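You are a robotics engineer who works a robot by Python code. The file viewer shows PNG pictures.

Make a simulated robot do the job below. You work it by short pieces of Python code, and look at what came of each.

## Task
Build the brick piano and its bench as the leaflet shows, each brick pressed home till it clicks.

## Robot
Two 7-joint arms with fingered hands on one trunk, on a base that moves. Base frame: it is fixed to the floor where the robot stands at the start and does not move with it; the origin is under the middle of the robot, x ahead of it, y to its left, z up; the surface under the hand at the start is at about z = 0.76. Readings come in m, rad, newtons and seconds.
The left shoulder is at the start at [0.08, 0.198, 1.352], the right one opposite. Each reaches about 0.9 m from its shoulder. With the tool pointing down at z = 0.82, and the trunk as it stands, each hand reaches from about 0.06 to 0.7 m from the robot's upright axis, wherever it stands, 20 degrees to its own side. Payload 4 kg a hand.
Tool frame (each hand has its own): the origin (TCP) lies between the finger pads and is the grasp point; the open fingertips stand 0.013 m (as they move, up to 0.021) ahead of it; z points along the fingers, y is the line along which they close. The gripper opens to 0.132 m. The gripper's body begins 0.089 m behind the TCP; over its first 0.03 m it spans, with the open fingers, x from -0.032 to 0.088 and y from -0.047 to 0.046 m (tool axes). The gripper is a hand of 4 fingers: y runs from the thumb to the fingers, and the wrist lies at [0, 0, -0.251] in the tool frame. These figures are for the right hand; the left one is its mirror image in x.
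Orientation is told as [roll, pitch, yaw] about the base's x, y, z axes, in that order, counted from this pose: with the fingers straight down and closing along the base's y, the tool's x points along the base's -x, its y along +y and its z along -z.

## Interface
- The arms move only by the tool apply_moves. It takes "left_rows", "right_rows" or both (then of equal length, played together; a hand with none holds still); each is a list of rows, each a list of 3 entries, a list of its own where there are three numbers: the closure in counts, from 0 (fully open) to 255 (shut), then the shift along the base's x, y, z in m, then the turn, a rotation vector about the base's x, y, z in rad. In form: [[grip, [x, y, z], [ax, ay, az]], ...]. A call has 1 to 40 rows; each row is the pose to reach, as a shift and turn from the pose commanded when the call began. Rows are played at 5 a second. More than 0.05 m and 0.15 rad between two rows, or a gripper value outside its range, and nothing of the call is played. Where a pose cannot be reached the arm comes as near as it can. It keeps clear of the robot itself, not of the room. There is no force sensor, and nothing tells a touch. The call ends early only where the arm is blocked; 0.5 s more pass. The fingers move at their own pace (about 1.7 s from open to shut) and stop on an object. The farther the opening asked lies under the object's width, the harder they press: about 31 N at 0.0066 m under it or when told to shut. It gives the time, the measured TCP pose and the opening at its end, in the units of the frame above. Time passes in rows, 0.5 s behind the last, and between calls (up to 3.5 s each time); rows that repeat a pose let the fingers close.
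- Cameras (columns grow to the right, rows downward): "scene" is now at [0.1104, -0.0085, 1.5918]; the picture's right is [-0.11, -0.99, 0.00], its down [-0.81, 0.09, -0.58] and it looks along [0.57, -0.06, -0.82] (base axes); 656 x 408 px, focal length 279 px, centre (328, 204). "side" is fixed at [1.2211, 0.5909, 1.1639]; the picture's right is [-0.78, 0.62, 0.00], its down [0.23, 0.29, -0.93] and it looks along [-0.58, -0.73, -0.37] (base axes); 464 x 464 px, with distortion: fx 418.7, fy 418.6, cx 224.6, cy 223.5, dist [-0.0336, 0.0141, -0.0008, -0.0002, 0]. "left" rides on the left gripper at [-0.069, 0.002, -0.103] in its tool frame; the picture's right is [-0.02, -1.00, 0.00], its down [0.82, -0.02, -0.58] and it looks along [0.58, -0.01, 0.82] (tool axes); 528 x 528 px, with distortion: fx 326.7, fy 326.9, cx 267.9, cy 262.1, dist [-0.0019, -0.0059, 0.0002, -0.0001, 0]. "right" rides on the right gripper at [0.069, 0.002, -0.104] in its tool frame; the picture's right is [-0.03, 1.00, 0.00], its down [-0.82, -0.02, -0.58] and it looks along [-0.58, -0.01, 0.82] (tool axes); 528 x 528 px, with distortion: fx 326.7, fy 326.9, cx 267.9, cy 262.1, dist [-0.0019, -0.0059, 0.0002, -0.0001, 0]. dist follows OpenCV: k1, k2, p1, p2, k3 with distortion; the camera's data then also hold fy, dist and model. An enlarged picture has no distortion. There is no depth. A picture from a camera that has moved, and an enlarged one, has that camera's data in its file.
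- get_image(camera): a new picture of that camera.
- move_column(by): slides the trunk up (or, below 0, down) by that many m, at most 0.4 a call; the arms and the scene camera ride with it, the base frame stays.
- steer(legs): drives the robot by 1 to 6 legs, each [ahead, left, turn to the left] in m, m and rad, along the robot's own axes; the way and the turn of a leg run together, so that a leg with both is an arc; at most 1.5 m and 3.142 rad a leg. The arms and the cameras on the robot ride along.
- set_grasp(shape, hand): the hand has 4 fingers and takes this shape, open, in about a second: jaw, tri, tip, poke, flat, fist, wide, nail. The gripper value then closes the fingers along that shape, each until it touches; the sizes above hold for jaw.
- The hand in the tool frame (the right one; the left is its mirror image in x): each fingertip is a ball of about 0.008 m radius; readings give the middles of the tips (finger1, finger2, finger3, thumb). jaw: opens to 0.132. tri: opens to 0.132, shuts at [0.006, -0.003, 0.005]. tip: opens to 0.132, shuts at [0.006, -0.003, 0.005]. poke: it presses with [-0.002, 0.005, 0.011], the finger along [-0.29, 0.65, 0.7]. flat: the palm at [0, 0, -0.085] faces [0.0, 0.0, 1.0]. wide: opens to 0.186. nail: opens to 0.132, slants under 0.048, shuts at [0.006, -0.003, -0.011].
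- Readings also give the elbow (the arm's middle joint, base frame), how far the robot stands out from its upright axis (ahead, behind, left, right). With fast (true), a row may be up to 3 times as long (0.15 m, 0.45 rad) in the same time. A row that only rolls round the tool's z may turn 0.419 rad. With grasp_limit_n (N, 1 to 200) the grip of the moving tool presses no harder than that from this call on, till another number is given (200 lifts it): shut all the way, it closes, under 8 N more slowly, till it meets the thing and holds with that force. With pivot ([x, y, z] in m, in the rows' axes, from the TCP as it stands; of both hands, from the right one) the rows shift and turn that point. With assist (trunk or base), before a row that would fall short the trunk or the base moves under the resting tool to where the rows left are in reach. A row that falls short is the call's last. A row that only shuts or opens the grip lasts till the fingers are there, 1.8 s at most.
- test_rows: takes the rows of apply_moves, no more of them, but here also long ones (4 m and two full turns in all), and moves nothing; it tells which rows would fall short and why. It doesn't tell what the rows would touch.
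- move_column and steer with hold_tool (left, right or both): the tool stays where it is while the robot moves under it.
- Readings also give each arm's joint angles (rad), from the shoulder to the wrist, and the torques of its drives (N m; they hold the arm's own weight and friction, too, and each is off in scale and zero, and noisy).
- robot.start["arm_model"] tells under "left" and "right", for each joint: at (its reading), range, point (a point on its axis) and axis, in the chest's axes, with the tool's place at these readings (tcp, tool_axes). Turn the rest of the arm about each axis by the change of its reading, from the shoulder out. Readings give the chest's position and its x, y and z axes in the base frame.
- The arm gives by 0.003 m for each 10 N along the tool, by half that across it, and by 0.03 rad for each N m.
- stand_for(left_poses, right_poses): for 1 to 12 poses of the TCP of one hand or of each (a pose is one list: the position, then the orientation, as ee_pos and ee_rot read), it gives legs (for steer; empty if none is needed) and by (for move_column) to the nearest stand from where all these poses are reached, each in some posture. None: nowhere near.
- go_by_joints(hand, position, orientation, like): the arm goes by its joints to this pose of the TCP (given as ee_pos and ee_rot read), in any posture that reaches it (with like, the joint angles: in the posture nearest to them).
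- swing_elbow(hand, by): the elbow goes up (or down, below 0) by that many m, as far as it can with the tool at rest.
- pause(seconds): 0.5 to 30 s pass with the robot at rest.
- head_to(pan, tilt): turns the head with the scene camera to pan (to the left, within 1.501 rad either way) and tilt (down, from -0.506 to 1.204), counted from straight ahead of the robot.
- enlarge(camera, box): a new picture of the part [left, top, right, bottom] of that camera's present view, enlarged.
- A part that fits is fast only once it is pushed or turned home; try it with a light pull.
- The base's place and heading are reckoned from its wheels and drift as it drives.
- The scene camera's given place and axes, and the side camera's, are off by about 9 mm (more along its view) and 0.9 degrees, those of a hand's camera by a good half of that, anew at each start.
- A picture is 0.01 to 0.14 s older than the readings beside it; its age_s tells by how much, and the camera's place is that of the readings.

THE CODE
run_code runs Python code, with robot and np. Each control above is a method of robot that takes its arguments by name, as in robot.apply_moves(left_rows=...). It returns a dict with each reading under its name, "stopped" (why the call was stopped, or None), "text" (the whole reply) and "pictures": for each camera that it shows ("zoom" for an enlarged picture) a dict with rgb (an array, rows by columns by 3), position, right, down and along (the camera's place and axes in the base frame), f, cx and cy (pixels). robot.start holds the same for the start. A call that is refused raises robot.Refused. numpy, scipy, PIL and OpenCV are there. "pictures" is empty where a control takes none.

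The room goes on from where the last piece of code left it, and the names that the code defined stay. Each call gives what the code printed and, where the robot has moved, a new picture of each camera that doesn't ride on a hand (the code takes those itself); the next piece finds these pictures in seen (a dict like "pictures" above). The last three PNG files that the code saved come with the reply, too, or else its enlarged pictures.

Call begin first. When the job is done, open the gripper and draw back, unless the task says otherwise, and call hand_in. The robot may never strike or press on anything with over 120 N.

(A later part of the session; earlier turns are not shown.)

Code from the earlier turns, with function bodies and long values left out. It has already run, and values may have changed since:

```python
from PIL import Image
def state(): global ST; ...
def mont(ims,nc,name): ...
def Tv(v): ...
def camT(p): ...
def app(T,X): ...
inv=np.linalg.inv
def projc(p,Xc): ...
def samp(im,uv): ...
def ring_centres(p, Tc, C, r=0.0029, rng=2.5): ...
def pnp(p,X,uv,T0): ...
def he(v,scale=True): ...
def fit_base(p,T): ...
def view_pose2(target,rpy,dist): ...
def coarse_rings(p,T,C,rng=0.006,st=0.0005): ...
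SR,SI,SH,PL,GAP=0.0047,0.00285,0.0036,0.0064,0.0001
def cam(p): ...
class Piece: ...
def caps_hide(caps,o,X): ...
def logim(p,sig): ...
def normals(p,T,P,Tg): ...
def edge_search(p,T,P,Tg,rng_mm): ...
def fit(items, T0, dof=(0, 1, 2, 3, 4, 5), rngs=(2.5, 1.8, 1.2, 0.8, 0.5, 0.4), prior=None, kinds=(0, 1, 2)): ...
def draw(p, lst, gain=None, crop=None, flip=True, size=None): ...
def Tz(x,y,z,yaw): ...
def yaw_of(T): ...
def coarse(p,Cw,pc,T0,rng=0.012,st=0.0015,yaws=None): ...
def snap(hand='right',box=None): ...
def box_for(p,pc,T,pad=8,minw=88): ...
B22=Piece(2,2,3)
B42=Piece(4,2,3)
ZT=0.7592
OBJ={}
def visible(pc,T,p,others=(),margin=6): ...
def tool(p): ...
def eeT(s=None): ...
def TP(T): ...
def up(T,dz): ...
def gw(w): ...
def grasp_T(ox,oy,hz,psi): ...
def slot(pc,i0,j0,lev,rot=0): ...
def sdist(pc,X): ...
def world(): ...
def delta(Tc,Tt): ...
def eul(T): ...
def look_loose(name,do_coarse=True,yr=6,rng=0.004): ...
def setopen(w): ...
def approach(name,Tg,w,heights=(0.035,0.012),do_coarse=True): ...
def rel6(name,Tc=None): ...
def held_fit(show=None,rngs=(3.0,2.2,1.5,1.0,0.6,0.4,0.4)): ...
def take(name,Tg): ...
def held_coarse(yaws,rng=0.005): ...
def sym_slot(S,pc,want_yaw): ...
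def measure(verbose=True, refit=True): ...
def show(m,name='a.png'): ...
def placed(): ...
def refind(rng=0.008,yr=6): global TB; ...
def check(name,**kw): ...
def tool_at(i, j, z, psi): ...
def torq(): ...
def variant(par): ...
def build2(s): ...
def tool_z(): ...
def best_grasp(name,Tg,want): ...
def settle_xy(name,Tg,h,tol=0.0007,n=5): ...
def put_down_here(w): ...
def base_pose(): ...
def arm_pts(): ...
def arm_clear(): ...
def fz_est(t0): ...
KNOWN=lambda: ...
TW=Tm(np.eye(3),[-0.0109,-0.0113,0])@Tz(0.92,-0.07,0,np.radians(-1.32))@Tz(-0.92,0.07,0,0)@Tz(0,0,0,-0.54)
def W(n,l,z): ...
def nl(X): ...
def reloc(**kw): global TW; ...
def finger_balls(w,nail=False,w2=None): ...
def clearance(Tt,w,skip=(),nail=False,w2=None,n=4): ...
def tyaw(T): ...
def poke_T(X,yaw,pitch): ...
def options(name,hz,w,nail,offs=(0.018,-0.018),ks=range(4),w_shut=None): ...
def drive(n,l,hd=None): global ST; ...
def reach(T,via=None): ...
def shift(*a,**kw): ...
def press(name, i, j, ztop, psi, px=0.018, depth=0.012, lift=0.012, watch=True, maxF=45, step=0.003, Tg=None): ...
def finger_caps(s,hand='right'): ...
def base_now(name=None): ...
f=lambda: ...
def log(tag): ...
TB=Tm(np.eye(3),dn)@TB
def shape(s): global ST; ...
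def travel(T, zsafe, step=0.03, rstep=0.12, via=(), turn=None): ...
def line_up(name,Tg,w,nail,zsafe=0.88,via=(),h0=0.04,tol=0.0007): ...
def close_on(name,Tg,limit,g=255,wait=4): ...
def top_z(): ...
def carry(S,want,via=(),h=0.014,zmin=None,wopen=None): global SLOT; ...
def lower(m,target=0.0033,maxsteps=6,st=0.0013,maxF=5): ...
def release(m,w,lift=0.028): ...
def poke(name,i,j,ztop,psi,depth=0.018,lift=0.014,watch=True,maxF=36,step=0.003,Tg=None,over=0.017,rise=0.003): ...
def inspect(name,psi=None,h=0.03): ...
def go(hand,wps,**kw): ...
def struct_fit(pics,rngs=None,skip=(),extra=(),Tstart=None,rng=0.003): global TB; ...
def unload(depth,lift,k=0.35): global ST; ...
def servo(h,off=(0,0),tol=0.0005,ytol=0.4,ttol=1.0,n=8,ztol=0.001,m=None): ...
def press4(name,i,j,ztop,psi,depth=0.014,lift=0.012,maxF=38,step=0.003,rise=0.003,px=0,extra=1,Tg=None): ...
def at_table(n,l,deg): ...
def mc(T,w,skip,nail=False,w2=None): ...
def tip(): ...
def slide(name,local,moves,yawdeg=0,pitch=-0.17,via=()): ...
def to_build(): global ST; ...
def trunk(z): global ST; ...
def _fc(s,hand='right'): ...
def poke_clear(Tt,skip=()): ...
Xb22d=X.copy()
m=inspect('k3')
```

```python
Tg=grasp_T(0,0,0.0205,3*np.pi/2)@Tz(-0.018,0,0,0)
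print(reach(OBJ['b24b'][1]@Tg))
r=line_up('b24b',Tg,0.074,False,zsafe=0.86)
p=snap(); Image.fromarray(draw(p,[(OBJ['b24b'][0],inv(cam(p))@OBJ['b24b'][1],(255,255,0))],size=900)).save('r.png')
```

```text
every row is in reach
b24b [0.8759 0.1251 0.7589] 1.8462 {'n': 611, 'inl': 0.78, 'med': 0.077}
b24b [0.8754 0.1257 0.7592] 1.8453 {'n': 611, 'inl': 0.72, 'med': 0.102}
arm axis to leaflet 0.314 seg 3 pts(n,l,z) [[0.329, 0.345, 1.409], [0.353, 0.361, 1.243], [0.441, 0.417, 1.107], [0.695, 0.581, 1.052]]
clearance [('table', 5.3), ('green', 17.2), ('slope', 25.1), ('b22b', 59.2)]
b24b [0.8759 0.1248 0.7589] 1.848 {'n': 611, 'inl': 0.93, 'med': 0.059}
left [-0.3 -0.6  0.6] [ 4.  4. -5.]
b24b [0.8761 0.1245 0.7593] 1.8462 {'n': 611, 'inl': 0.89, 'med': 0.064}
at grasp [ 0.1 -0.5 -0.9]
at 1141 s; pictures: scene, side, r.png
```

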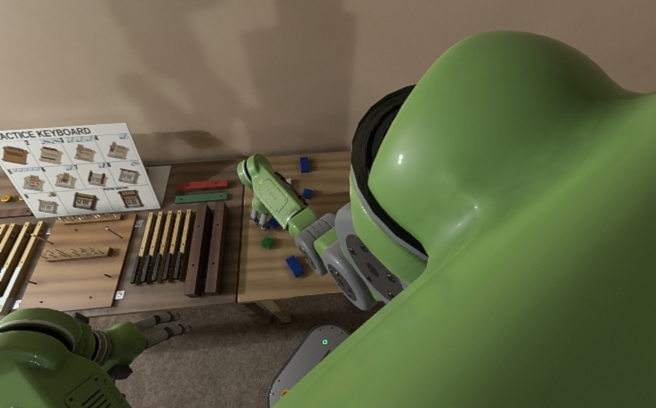

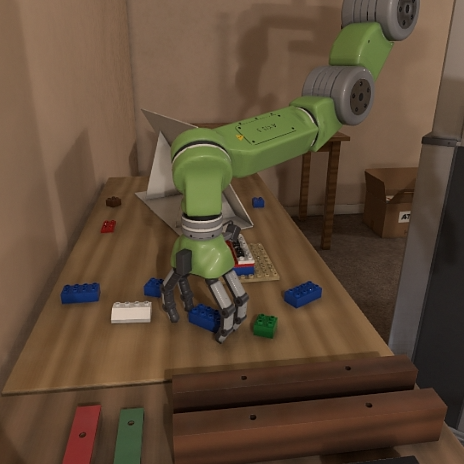

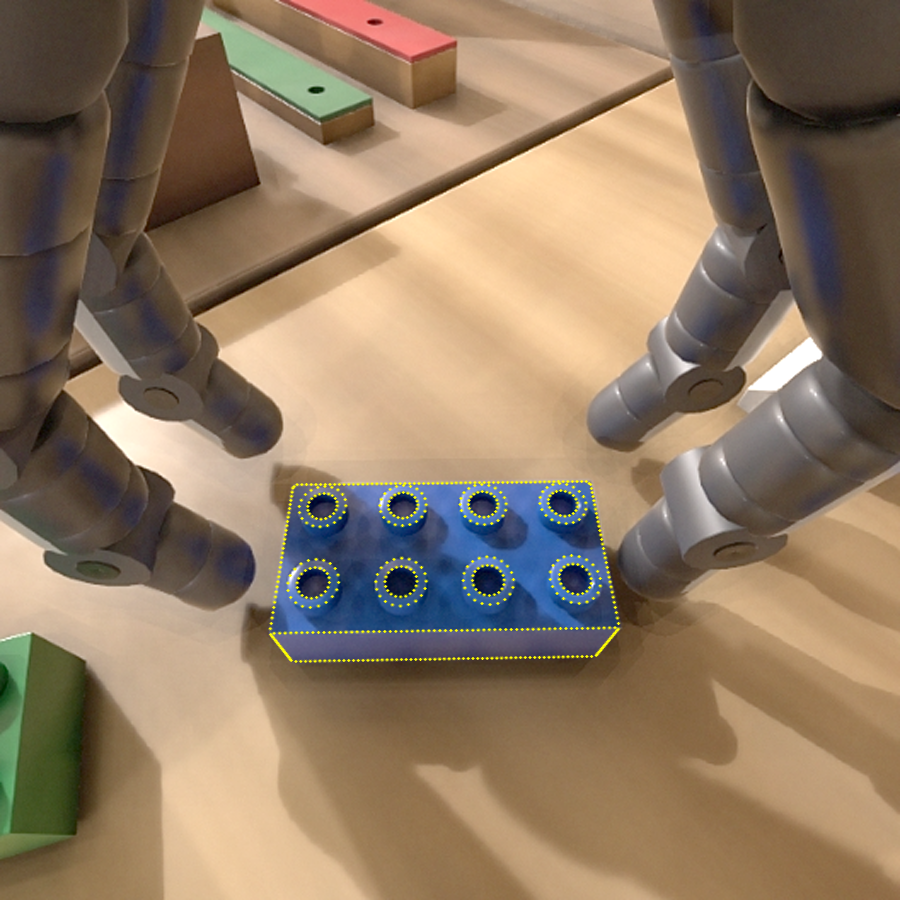

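```python
r=close_on('b24b',Tg,10,wait=6)
```

```text
shut 0.0368 [[0.0186, 0.0381, 0.0048], [-0.0179, 0.0068, 0.005], [-0.0186, -0.0046, 0.0054], [0.0188, -0.0356, 0.0051]]
held: tool in piece mm [ -1.46 -17.95  20.72] deg [  0.03  -0.95 -89.66] {'n': 582, 'inl': 0.94, 'med': 0.04} w 0.0368
held: tool in piece mm [ -1.46 -17.93  20.8 ] deg [  0.04  -1.02 -89.66] {'n': 582, 'inl': 0.93, 'med': 0.039} w 0.0368
held: tool in piece mm [ -1.46 -17.94  20.8 ] deg [  0.02  -1.02 -89.66] {'n': 582, 'inl': 0.95, 'med': 0.037} w 0.0368
held: tool in piece mm [ -1.46 -17.94  20.79] deg [  0.02  -1.01 -89.66] {'n': 582, 'inl': 0.95, 'med': 0.036} w 0.0368
held: tool in piece mm [ -1.46 -17.94  20.79] deg [  0.03  -1.02 -89.66] {'n': 582, 'inl': 0.95, 'med': 0.036} w 0.0368
underside over table mm 11.4
at 1150 s; pictures: scene, side, a.png
```

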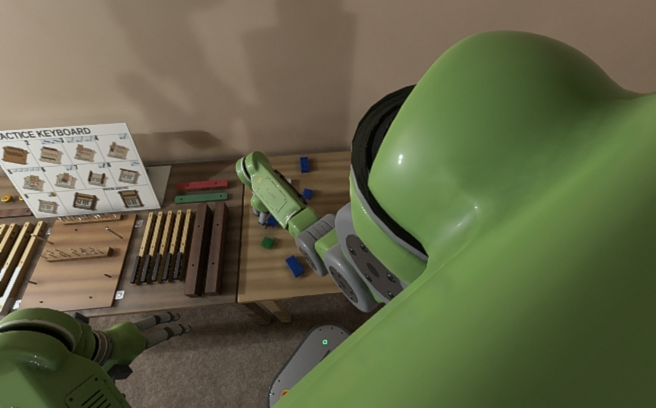

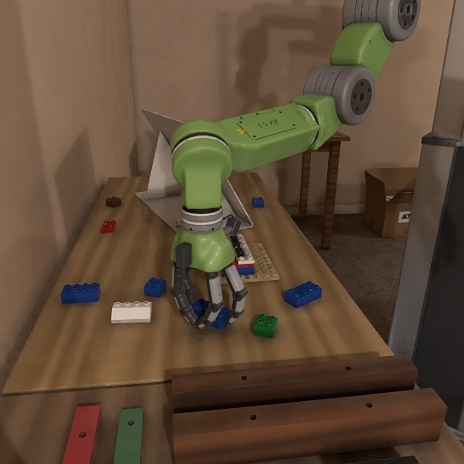

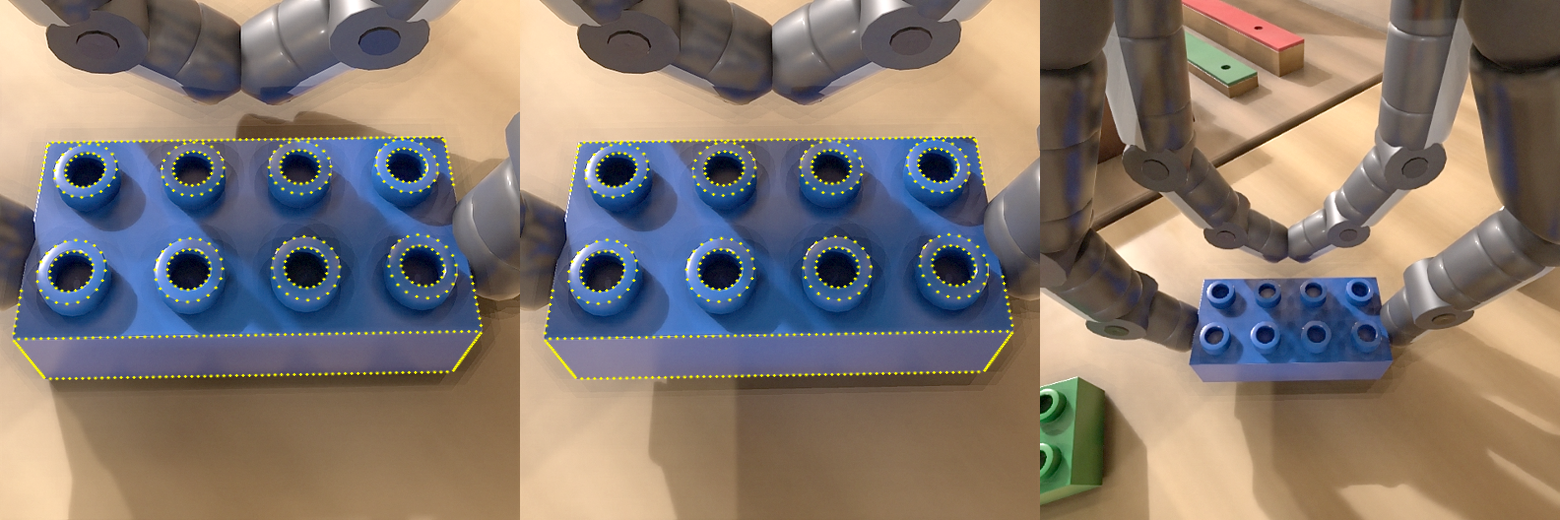

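```python
S=slot(B42,5,5,4)
m=carry(S,1,wopen=0.074,h=0.02)
```

```text
place yaw 1.5
held: tool in piece mm [ -1.49 -17.96  20.73] deg [ -0.14  -1.06 -89.77] {'n': 582, 'inl': 0.93, 'med': 0.027} w 0.0367
refind [ 0.6933 -0.0051  0.7592] -2.1167
off i,j,z mm [ 0.09  0.74 30.4 ] deg [-0.22  0.23  0.2 ] fit 0.84 0.94 base [ 0.6933 -0.0054  0.7594] -2.1161 tcp-in-piece [ -1.5 -18.   20.7]
clearance held [('red4', 4.1), ('k3', 9.5), ('red2', 10.4), ('white', 12.2)] open [('red4', 4.0), ('k2', 9.7), ('white', 12.1), ('k3', 12.7)]
off i,j,z mm [-0.41  1.22 19.74] deg [ 0.16  0.1  -0.3 ] fit 0.84 0.93 base [ 0.6941 -0.0051  0.7601] -2.1184 tcp-in-piece [ -1.5 -17.9  20.7]
at 1156 s; pictures: scene, side, a.png
```

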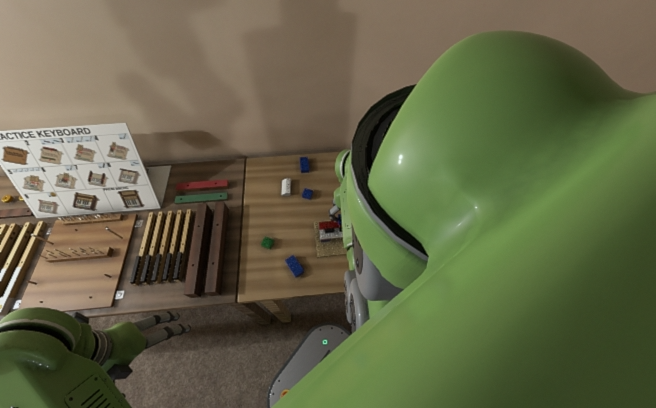

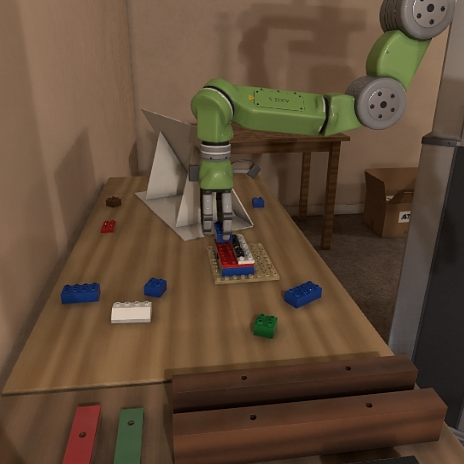

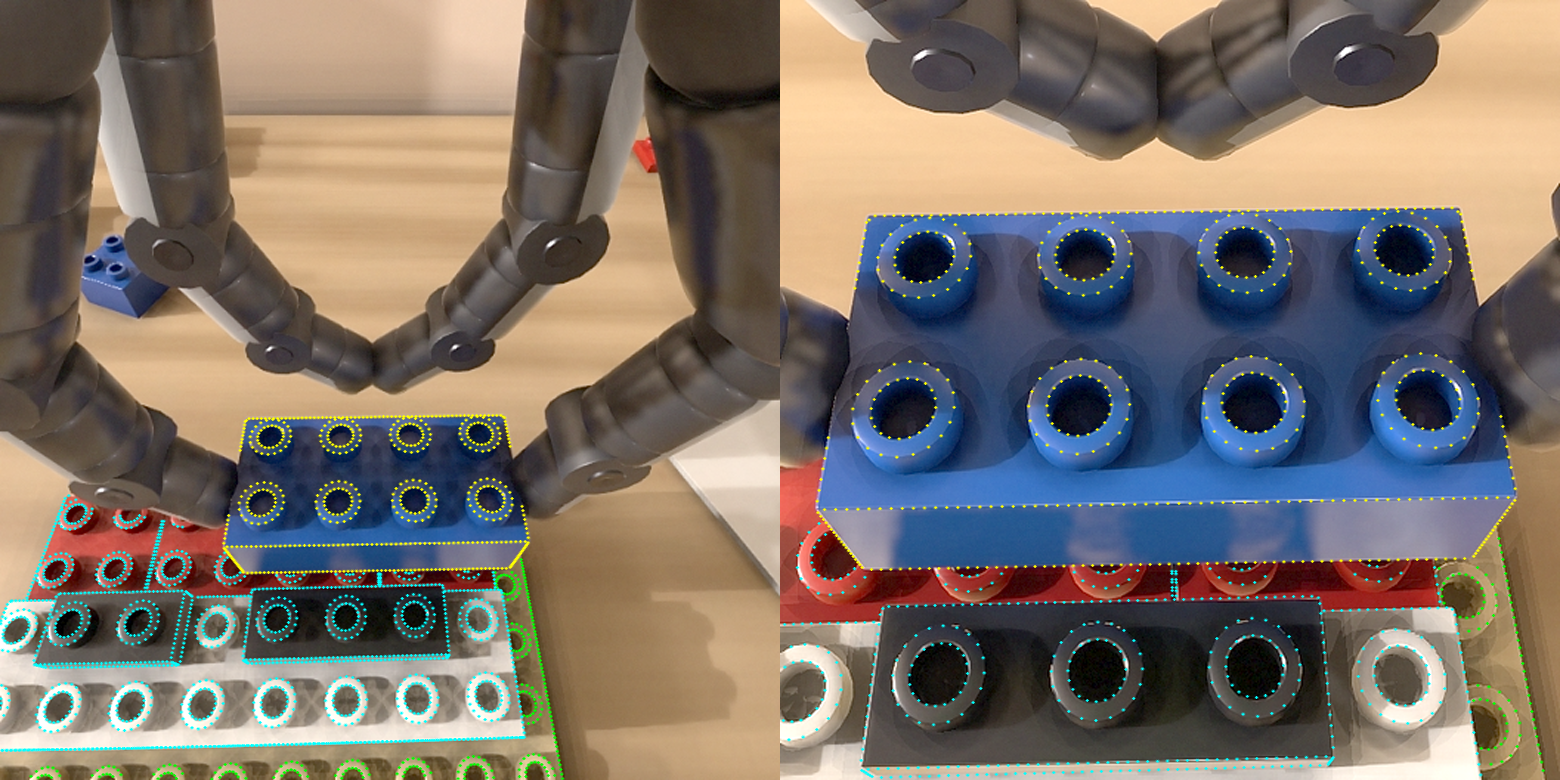

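```python
m=servo(0.016,off=(0,0.002),m=m,tol=0.0008,ytol=0.5,ttol=1.0)
m=servo(0.0058,off=(0,0.0018),m=m,tol=0.0008,ytol=0.5,ttol=1.0)
m=servo(0.0056,off=(0,0.0003),m=m,tol=0.0004,ytol=0.4,ttol=1.0)
m=lower(m,maxF=12,target=0.0035)
show(m)
```

```text
off i,j,z mm [ 0.56  0.54 16.08] deg [0.16 0.12 0.15] fit 0.83 0.96 base [ 0.6938 -0.0045  0.76  ] -2.119 tcp-in-piece [ -1.5 -18.   20.7]
off i,j,z mm [ 0.35  1.5  16.42] deg [0.15 0.11 0.18] fit 0.84 0.93 base [ 0.6955 -0.0042  0.7592] -2.1163 tcp-in-piece [ -1.5 -17.9  20.7]
off i,j,z mm [-0.22  2.57  5.3 ] deg [0.15 0.04 0.17] fit 0.86 0.92 base [ 0.6931 -0.0052  0.7598] -2.1171 tcp-in-piece [ -1.5 -17.9  20.7]
off i,j,z mm [-0.16  2.44  5.4 ] deg [0.15 0.04 0.17] fit 0.84 0.93 base [ 0.6931 -0.0052  0.7597] -2.1171 tcp-in-piece [ -1.5 -17.9  20.7]
off i,j,z mm [0.19 0.03 4.99] deg [0.88 0.05 0.1 ] fit 0.82 0.95 base [ 0.6946 -0.0056  0.7599] -2.1184 tcp-in-piece [ -1.5 -18.   20.5]
off i,j,z mm [0.36 0.07 3.84] deg [0.12 0.1  0.14] fit 0.82 0.94 base [ 0.6933 -0.0049  0.7596] -2.1177 tcp-in-piece [ -1.5 -18.   20.7]
   cmd 1.3 F [ 0.5 -0.1 -0.6]
off i,j,z mm [-0.02  0.04  3.56] deg [0.33 0.02 0.03] fit 0.82 0.94 base [ 0.6932 -0.0052  0.7597] -2.1179 tcp-in-piece [ -1.4 -17.9  20.5]
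   cmd 2.6 F [-2.1  2.1  5. ]
off i,j,z mm [-0.01  0.06  3.29] deg [0.59 0.09 0.01] fit 0.83 0.95 base [ 0.6927 -0.004   0.76  ] -2.1177 tcp-in-piece [ -1.6 -17.9  20.2]
   cmd 3.9 F [-1.1  3.5  7.8]
at 1162 s; pictures: scene, side, a.png
```

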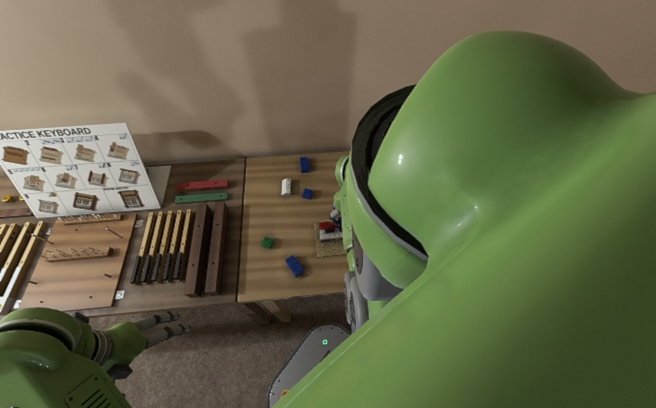

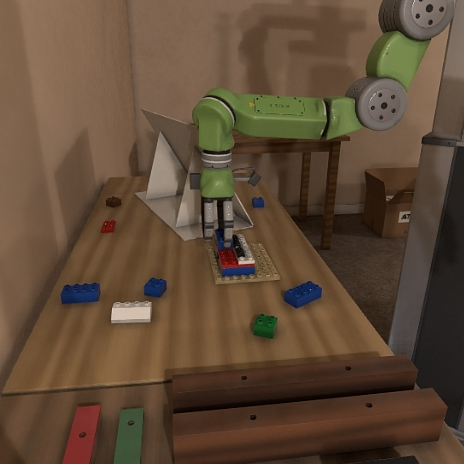

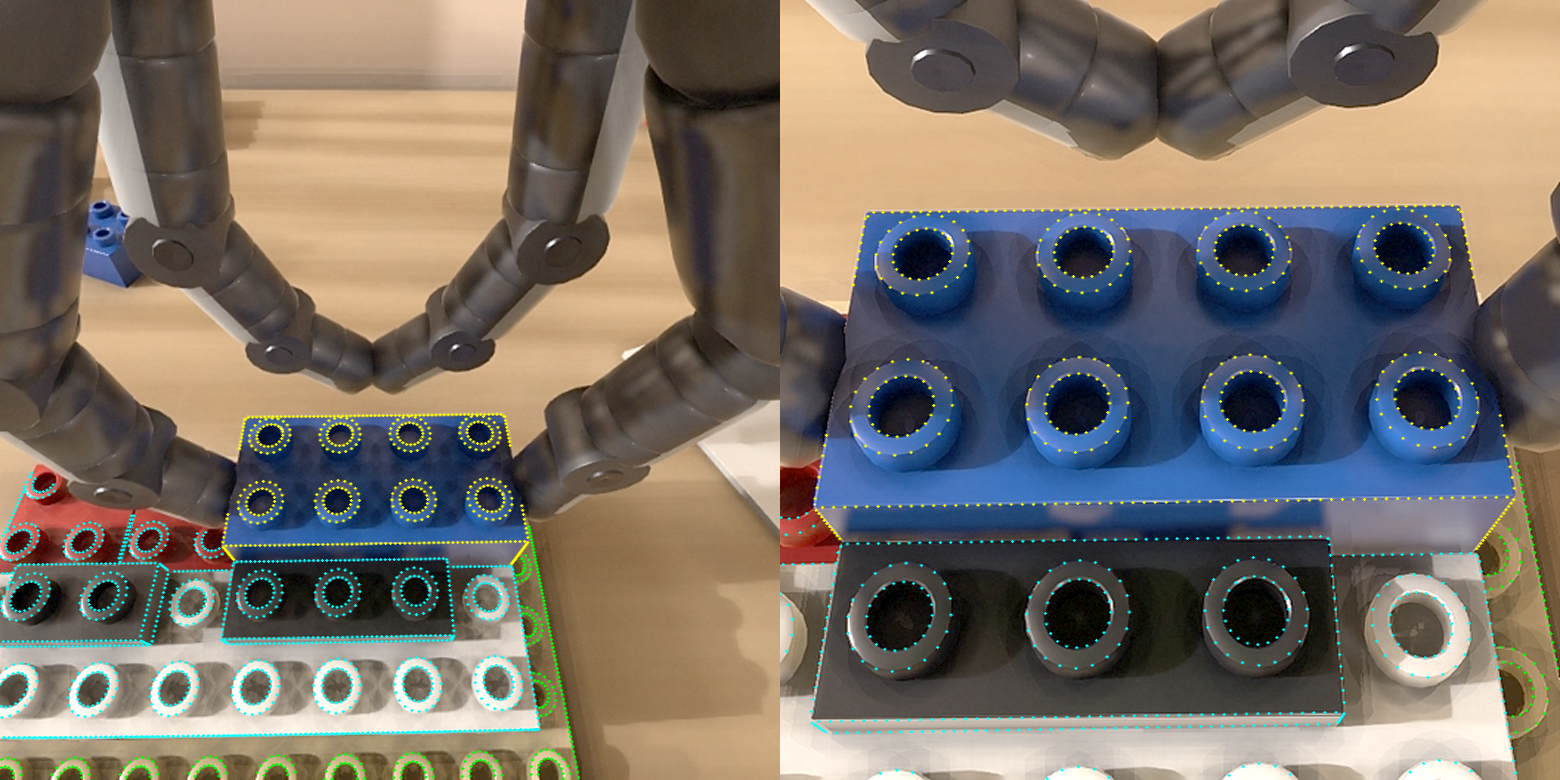

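```python
r=release(m,0.076)
press4('b24b',6.5,5.5,PL*8,-np.pi/2,depth=0.024,maxF=46,Tg=Tz(0,0,0.002,0))
m=inspect('b24b')
```

```text
refind [ 0.6937 -0.004   0.7592] -2.1134
b24b off i,j,z mm [-0.04  0.05  3.37] deg [ 0.64  0.25 -0.01] fit 0.84 0.95 base [ 0.6936 -0.0042  0.7598] -2.1152
   on-grid fit: z 3.4 deg [-0.55 -0.15 -0.  ] corner gaps [3.47 3.16 3.63 3.33] 0.95
press clearance [('k3', 14.7), ('white', 18.8), ('red2', 19.5), ('red4', 19.5)]
press at 6.5 5.5 left [ 0.  -0.1 -5.9] 0.83
   depth 0 F [ 0.2 -1.7 -0.1] tcp over top 22.9
   on-grid fit: z 3.38 deg [ 1.4   0.13 -0.  ] corner gaps [3.07 3.84 2.93 3.7 ] 0.86
   depth 3 F [-3.   0.5 10.9] tcp over top 22.4
   on-grid fit: z 3.21 deg [ 1.66  0.06 -0.  ] corner gaps [2.79 3.7  2.73 3.64] 0.87
   depth 6 F [-1.2 -2.3 11.8] tcp over top 20.6
   on-grid fit: z 2.86 deg [ 2.41  0.41 -0.  ] corner gaps [2.43 3.75 1.98 3.3 ] 0.82
   depth 9 F [ 0.6  0.8 18.2] tcp over top 19.7
   on-grid fit: z 1.88 deg [ 4.69  0.58 -0.01] corner gaps [0.91 3.48 0.27 2.84] 0.79
   depth 12 F [-5.2  3.6 29. ] tcp over top 19.4
   on-grid fit: z 1.69 deg [ 4.59  0.58 -0.01] corner gaps [0.75 3.27 0.11 2.63] 0.77
   depth 15 F [-5.5  4.4 33.2] tcp over top 19.2
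   on-grid fit: z 1.51 deg [ 4.3   0.48 -0.01] corner gaps [0.59 2.96 0.07 2.43] 0.79
   depth 18 F [-3.5  3.1 32. ] tcp over top 17.6
   on-grid fit: z -0.03 deg [ 0.11 -0.1   0.  ] corner gaps [-0.11 -0.05 -0.    0.06] 0.86
   depth 21 F [-8.  9. 45.] tcp over top 17.4
   on-grid fit: z -0.08 deg [ 0.15 -0.14 -0.  ] corner gaps [-0.2  -0.12 -0.05  0.03] 0.84
refind [ 0.6937 -0.0044  0.7592] -2.1188
baseplate n,l [0.601 0.363] 1.1
b24b off i,j,z mm [ 0.06 -0.01  0.05] deg [-0.23 -0.24 -0.05] fit 0.86 0.94 base [ 0.6936 -0.0043  0.7598] -2.1164
   on-grid fit: z 0.13 deg [ 0.21  0.16 -0.  ] corner gaps [ 0.16  0.27 -0.02  0.1 ] 0.95
at 1190 s; pictures: scene, side, a.png
```

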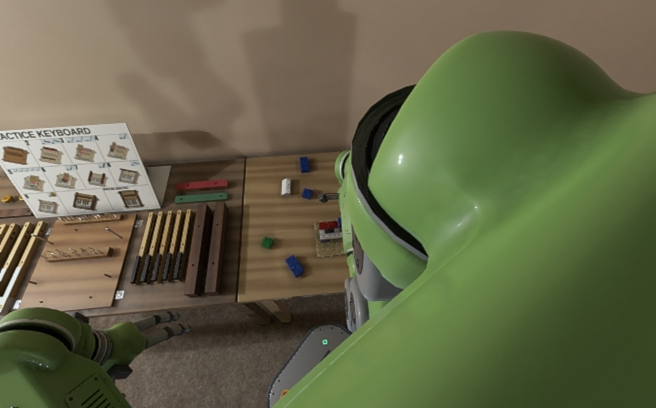

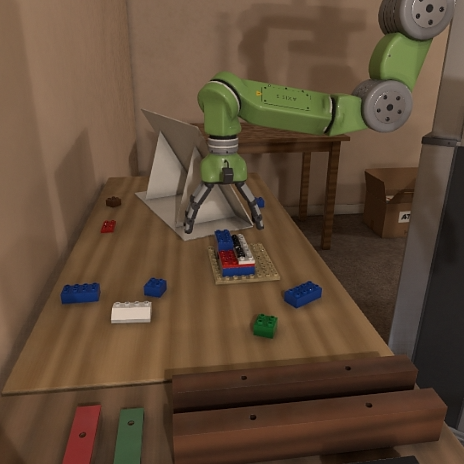

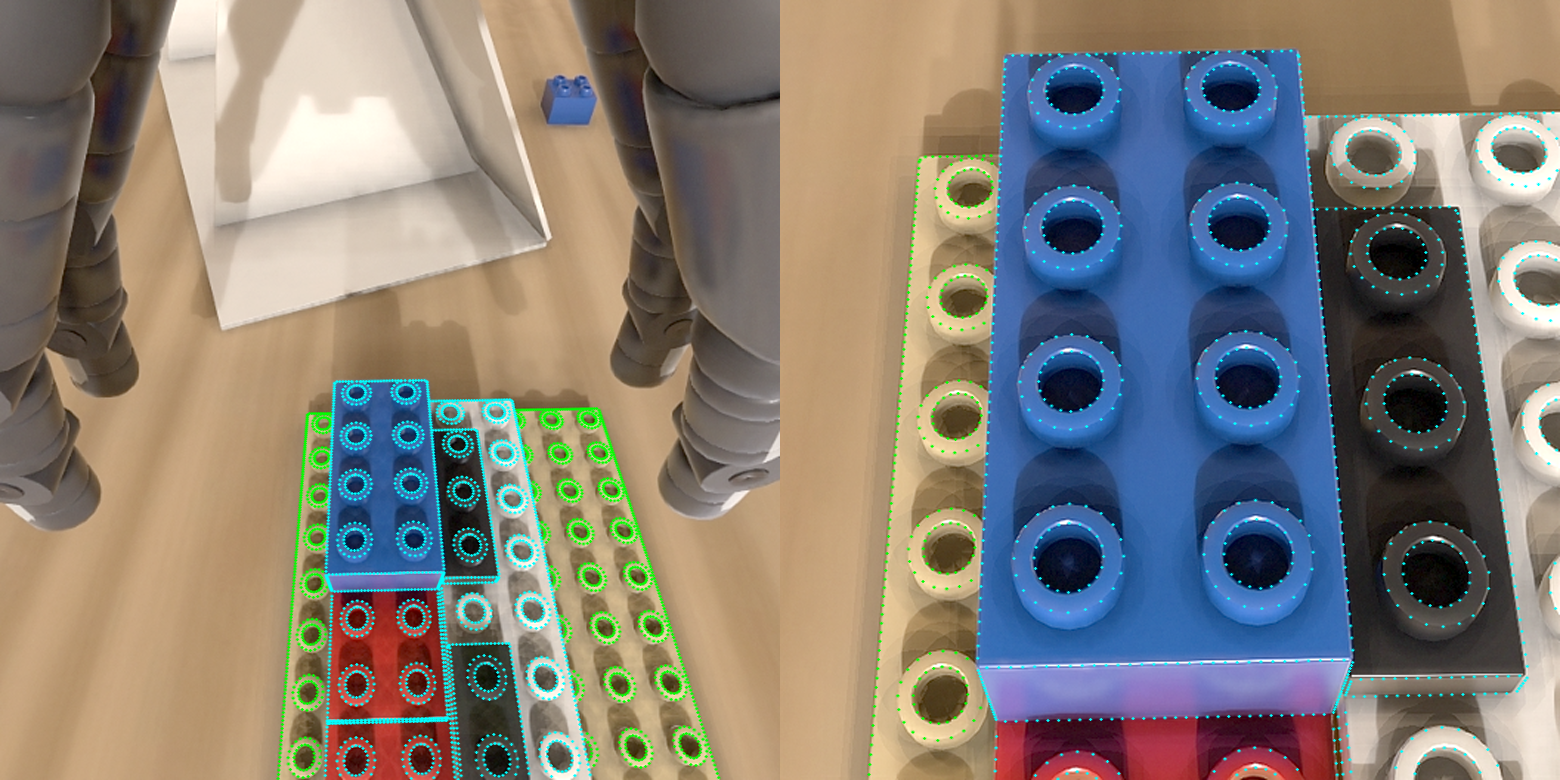

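```python
try:
    p,z,T=look_loose('b22d',yr=44,rng=0.02); print(nl(T[:3,3]),np.degrees(yaw_of(T)-yaw_of(TW)))
    im1=draw(z,[(B22,inv(cam(p))@T,(255,255,0))],size=600)
except Exception as e: print(e); im1=np.zeros((600,600,3),np.uint8)
Tg=grasp_T(0,0,0.0105,np.pi)
print(tyaw(OBJ['b24c'][1]@Tg),reach(OBJ['b24c'][1]@Tg))
r=line_up('b24c',Tg,0.041,True,zsafe=0.87)
p=snap(); mont([im1,draw(p,[(OBJ['b24c'][0],inv(cam(p))@OBJ['b24c'][1],(255,255,0))],size=600)],2,'r.png')
```

```text
b22d [ 0.4086 -0.2498  0.7591] -0.5838 {'n': 377, 'inl': 0.79, 'med': 0.068}
[0.492 0.003] -0.974589555001881
29.1 every row is in reach
b24c [0.6997 0.1721 0.7594] 3.0839 {'n': 578, 'inl': 0.56, 'med': 0.133}
b24c [0.6993 0.1722 0.7595] 3.0847 {'n': 568, 'inl': 0.95, 'med': 0.045}
arm axis to leaflet 0.338 seg 4 pts(n,l,z) [[0.328, 0.346, 1.408], [0.277, 0.299, 1.256], [0.289, 0.31, 1.085], [0.512, 0.516, 1.038]]
clearance [('table', 12.7), ('base', 26.0), ('white', 44.9), ('red3', 47.5)]
b24c [0.6996 0.1721 0.7599] 3.0832 {'n': 565, 'inl': 0.66, 'med': 0.116}
left [ 0.1  0.4 -0.2] [-0. -2.  2.]
b24c [0.7004 0.1724 0.7598] 3.0833 {'n': 563, 'inl': 0.92, 'med': 0.045}
at grasp [-0.3  0.5  1.7]
at 1205 s; pictures: scene, side, r.png
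```

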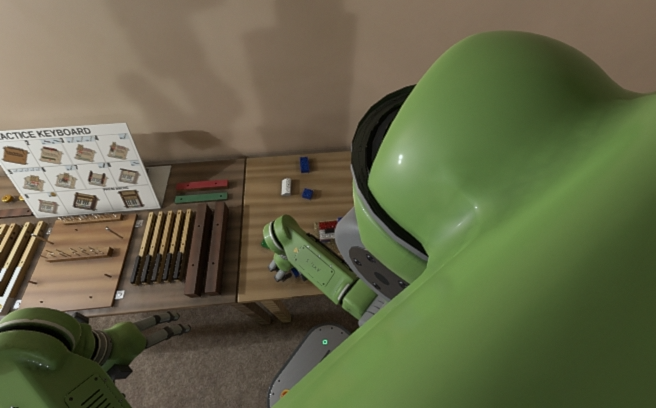

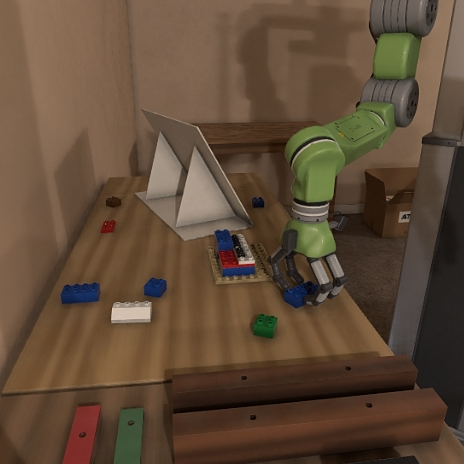

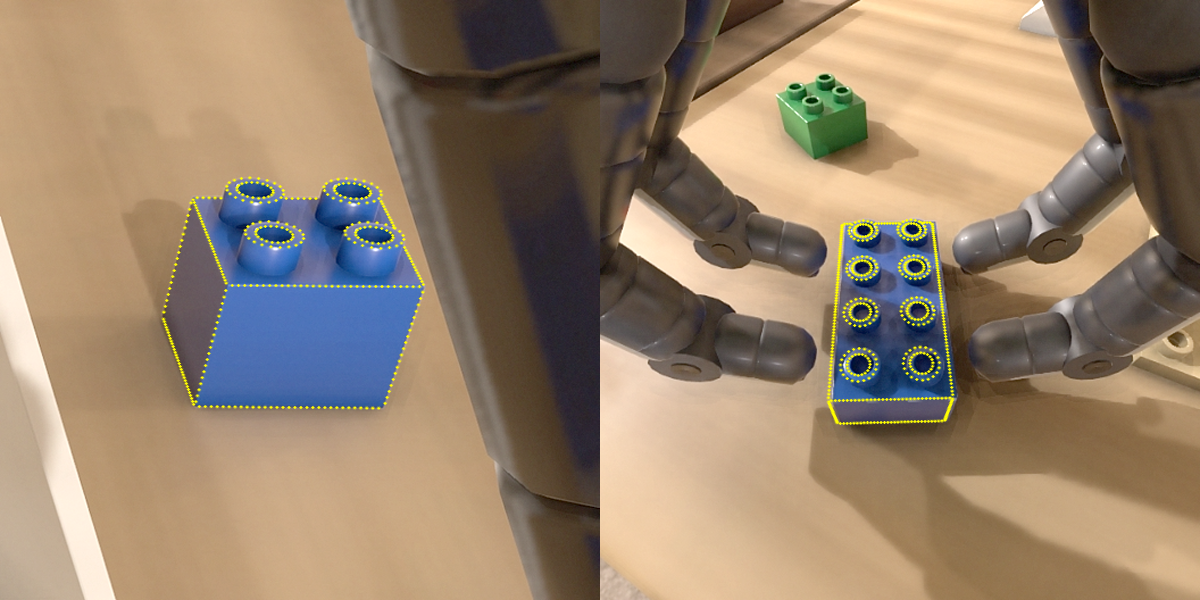

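```python
def fine(name,Tg,tol=0.0006,n=3):
    state()
    for k in range(n):
        p,z,T=look_loose(name,False); d,rv=delta(tool(p),T@Tg); print('  fine',(d*1000).round(2),np.degrees(rv).round(2))
        if np.abs(d).max()<tol: break
        shift(d*0.8,step=0.002,hold=2)
fine('b24c',Tg)
r=close_on('b24c',Tg,5,wait=5)
```

```text
b24c [0.7004 0.1714 0.7601] 3.0829 {'n': 564, 'inl': 0.88, 'med': 0.065}
  fine [0.11 0.32 0.04] [-0.06 -0.1   0.11]
shut 0.0287 [[0.0181, 0.0212, -0.012], [-0.0185, 0.0209, -0.011], [-0.0172, -0.0221, -0.0109], [0.0183, -0.0226, -0.0122]]
held: tool in piece mm [ 0.06  0.18 10.04] deg [ -0.42   0.12 179.32] {'n': 488, 'inl': 0.95, 'med': 0.023} w 0.0287
held: tool in piece mm [ 0.13  0.17 10.19] deg [ -0.71   0.34 179.25] {'n': 490, 'inl': 0.96, 'med': 0.031} w 0.0284
held: tool in piece mm [ 0.14  0.18 10.21] deg [ -0.75   0.35 179.24] {'n': 490, 'inl': 0.96, 'med': 0.027} w 0.0284
held: tool in piece mm [ 0.16  0.19 10.23] deg [ -0.81   0.38 179.23] {'n': 490, 'inl': 0.95, 'med': 0.021} w 0.0284
held: tool in piece mm [ 0.13  0.21 10.18] deg [ -0.62   0.26 179.31] {'n': 490, 'inl': 0.95, 'med': 0.023} w 0.0284
underside over table mm 13.1
at 1214 s; pictures: scene, side, a.png
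```

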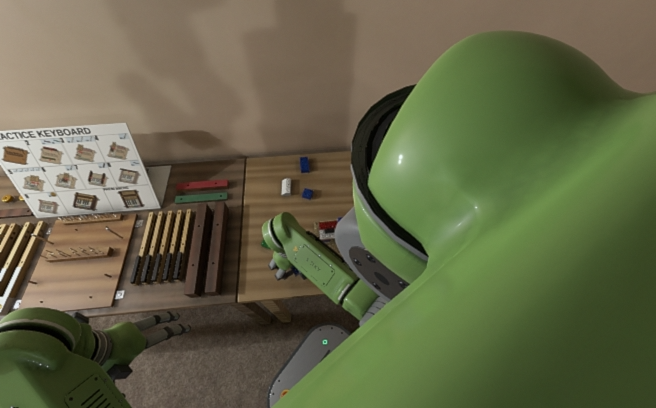

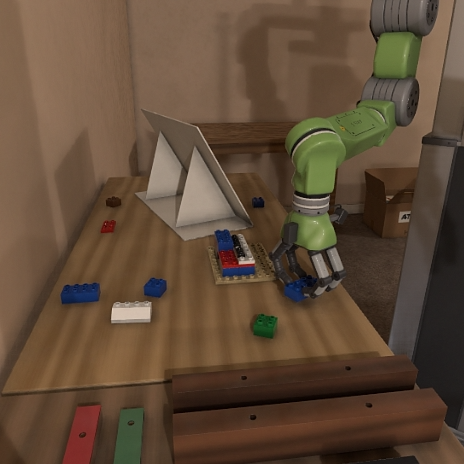

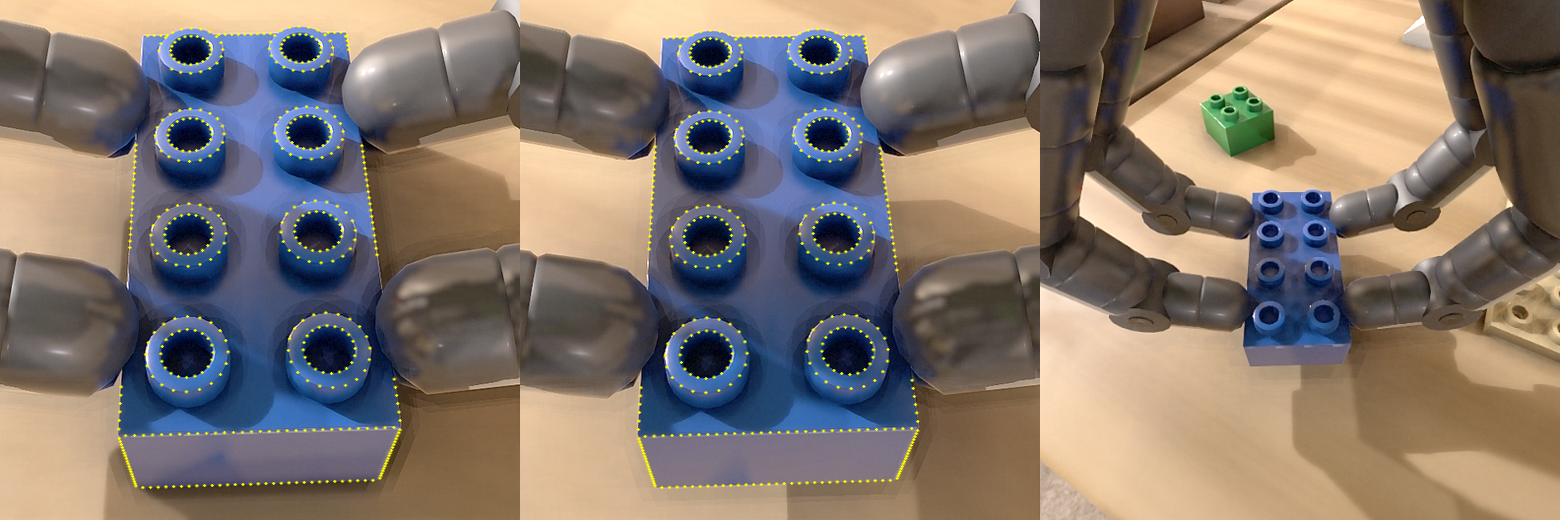

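```python
S=slot(B42,1,5,4)
m=carry(S,91,wopen=0.038,h=0.026)
```

```text
place yaw 90.5
held: tool in piece mm [-0.11 -0.57 15.47] deg [ -3.46   0.6  178.88] {'n': 464, 'inl': 0.88, 'med': 0.027} w 0.025
refind [ 0.6936 -0.0043  0.7592] -2.1164
off i,j,z mm [-0.44 -0.44 29.01] deg [-2.96  0.61  0.17] fit 0.88 0.86 base [ 0.6938 -0.004   0.7595] -2.116 tcp-in-piece [-0.1 -0.6 15.4]
clearance held [('k2', 4.3), ('white', 8.4), ('b24b', 10.3), ('k3', 13.0)] open [('k2', 2.4), ('white', 8.0), ('b24b', 12.3), ('k3', 12.9)]
off i,j,z mm [-0.55  0.75 26.55] deg [ 0.04 -0.01  0.19] fit 0.87 0.88 base [ 0.6923 -0.0026  0.7592] -2.1157 tcp-in-piece [-0.1 -0.6 15.4]
at 1220 s; pictures: scene, side, a.png
```

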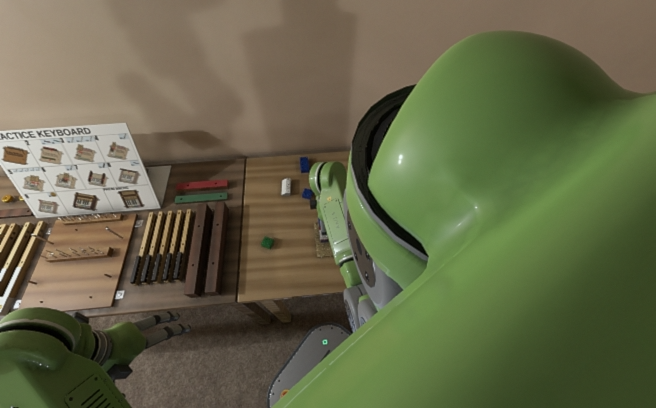

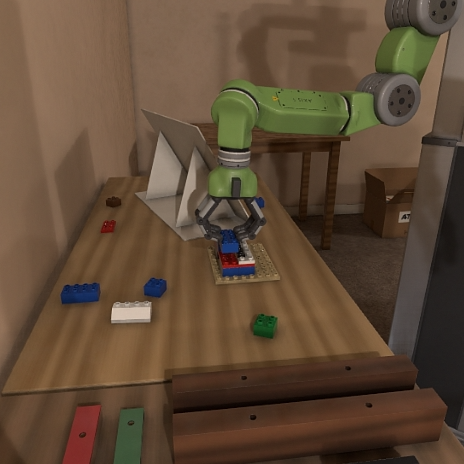

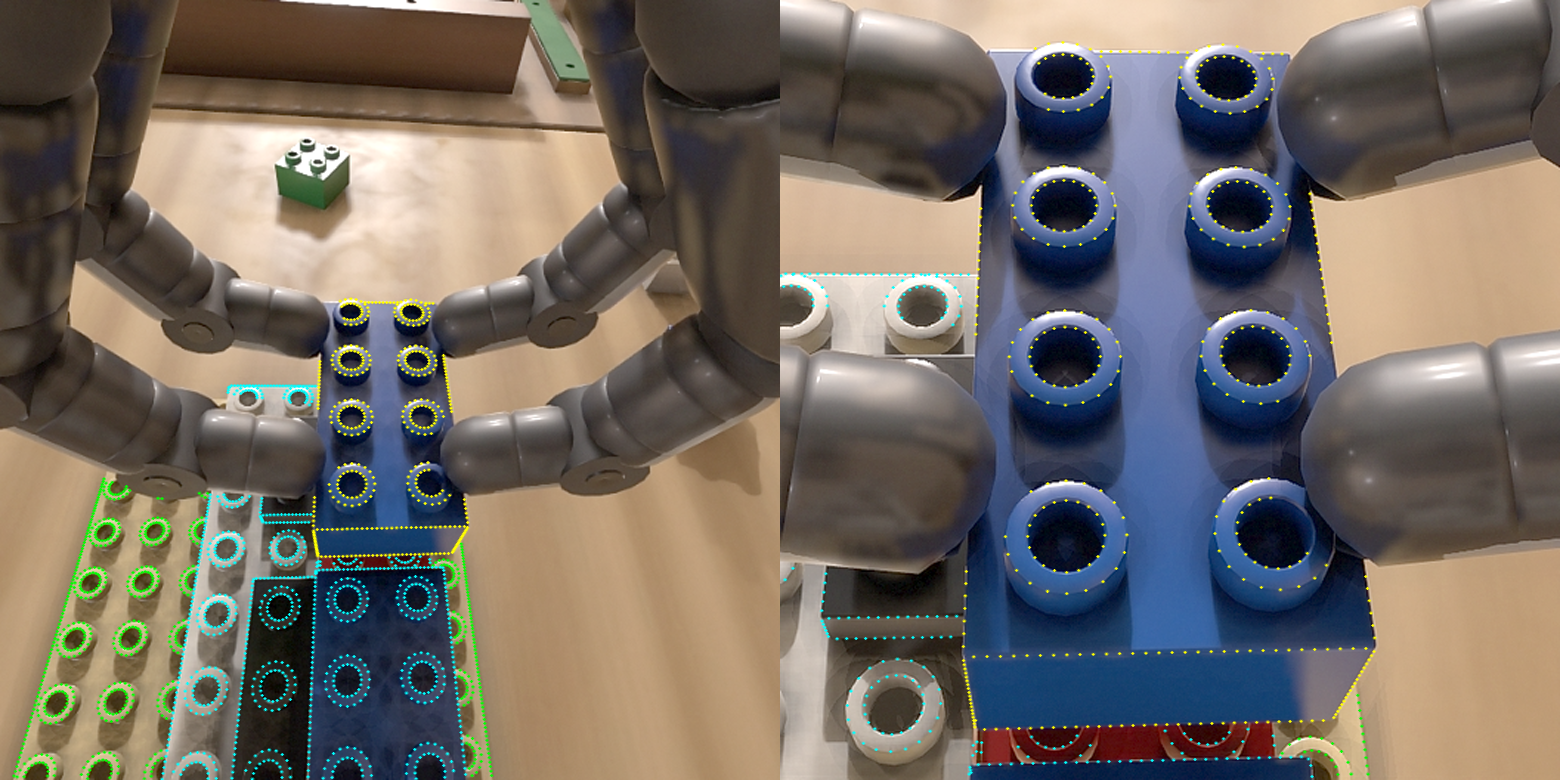

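```python
R=m['T'][:3,:3]; e=m['e']
shift(R@np.array([-0.0016-e[0],0.0016-e[1],-0.002]),step=0.001,hold=1)
shift(R@np.array([0,0,0.0065-e[2]+0.002]),step=0.003,hold=2)
m=measure()
show(m)
```

```text
off i,j,z mm [-1.98  2.25  6.09] deg [ 0.08 -0.    0.19] fit 0.84 0.89 base [ 0.6938 -0.0034  0.76  ] -2.1157 tcp-in-piece [-0.1 -0.6 15.4]
at 1223 s; pictures: scene, side, a.png
```

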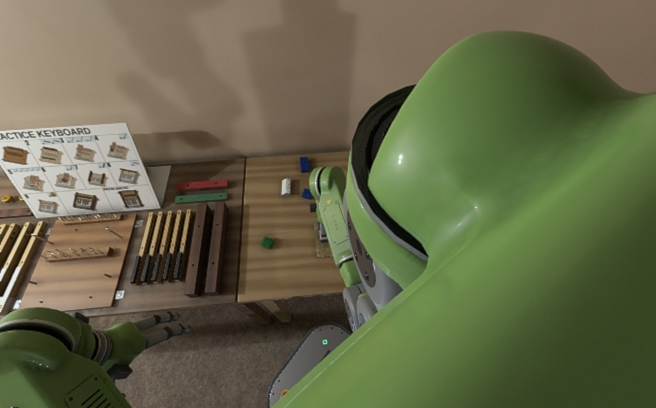

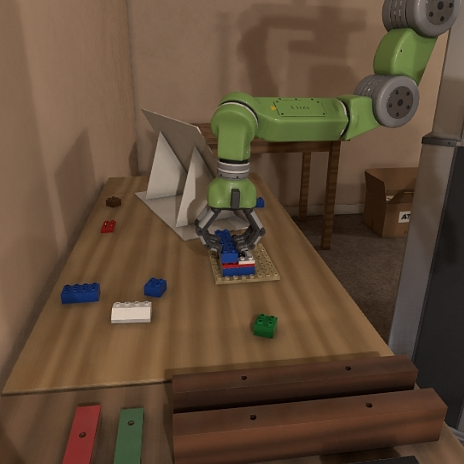

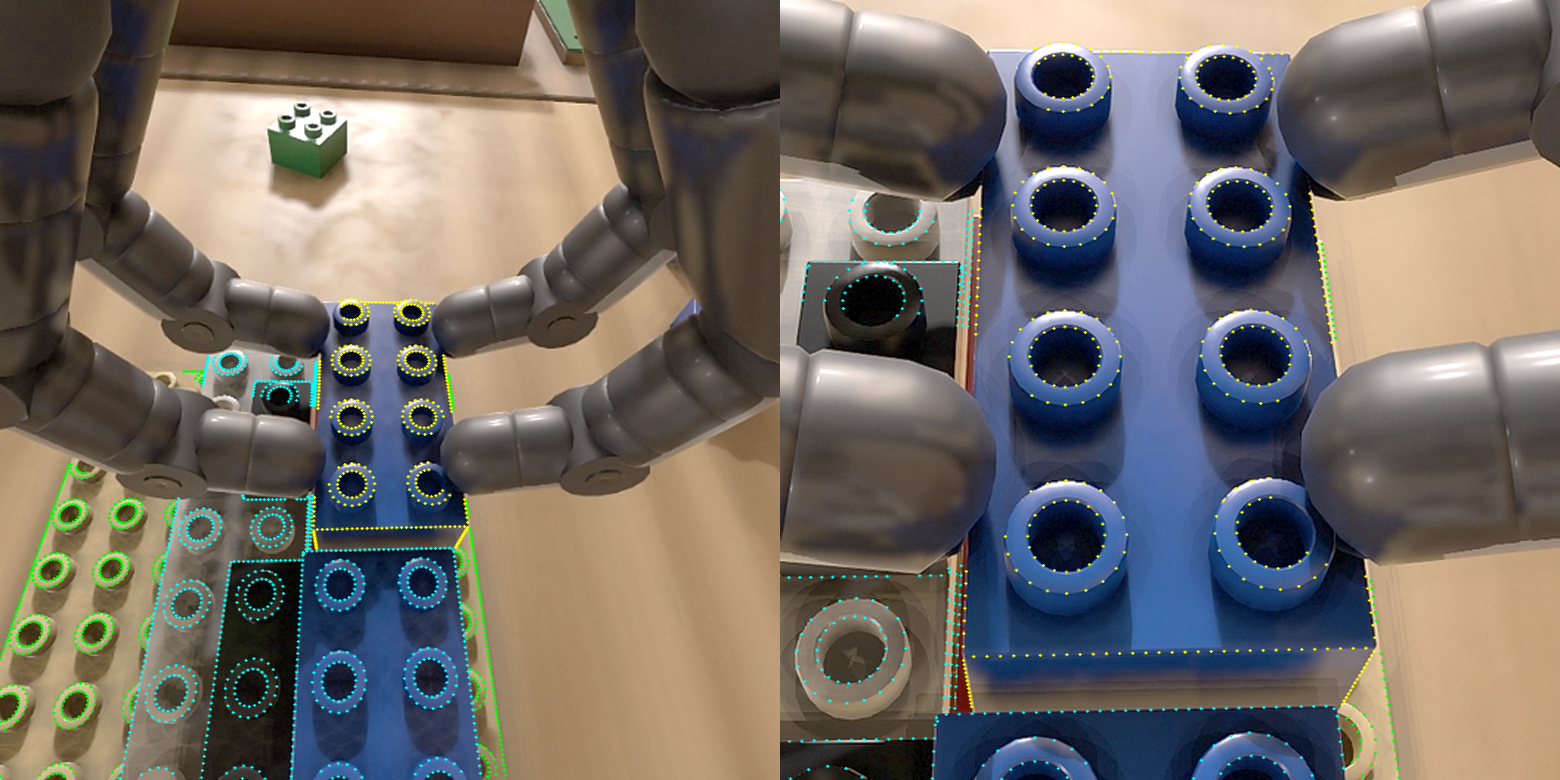

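```python
m=servo(0.0057,off=(-0.0006,0.0006),m=m,tol=0.0005,ytol=0.5,ttol=1.5)
m=servo(0.0055,off=(-0.0002,0.0002),m=m,tol=0.0004,ytol=0.5,ttol=1.5,n=3)
m=lower(m,maxF=8,target=0.0036)
show(m)
```

```text
off i,j,z mm [-1.45  0.79  6.58] deg [0.2  0.02 0.24] fit 0.85 0.85 base [ 0.6935 -0.0035  0.7592] -2.1156 tcp-in-piece [-0.1 -0.6 15.4]
off i,j,z mm [-0.9   0.5   5.85] deg [0.25 0.07 0.25] fit 0.85 0.86 base [ 0.6934 -0.0041  0.7597] -2.1147 tcp-in-piece [-0.1 -0.6 15.4]
off i,j,z mm [-0.3   0.09  5.18] deg [0.22 0.04 0.23] fit 0.84 0.86 base [ 0.6944 -0.004   0.759 ] -2.115 tcp-in-piece [-0.1 -0.6 15.5]
off i,j,z mm [-0.32  0.16  5.21] deg [0.24 0.04 0.24] fit 0.86 0.87 base [ 0.6945 -0.004   0.759 ] -2.1148 tcp-in-piece [-0.1 -0.6 15.5]
   cmd 1.3 F [-0.5  0.3  0.6]
off i,j,z mm [-0.04  0.01  3.74] deg [0.16 0.07 0.06] fit 0.84 0.87 base [ 0.6924 -0.0038  0.7595] -2.1132 tcp-in-piece [-0.1 -0.6 15.5]
   cmd 2.6 F [-0.3 -0.3  0.5]
off i,j,z mm [-0.06  0.01  3.46] deg [ 0.01 -0.04  0.06] fit 0.84 0.86 base [ 0.6927 -0.0036  0.7595] -2.1128 tcp-in-piece [-0.1 -0.6 15.3]
   cmd 3.9 F [-1.9  1.7  5. ]
at 1227 s; pictures: scene, side, a.png
```

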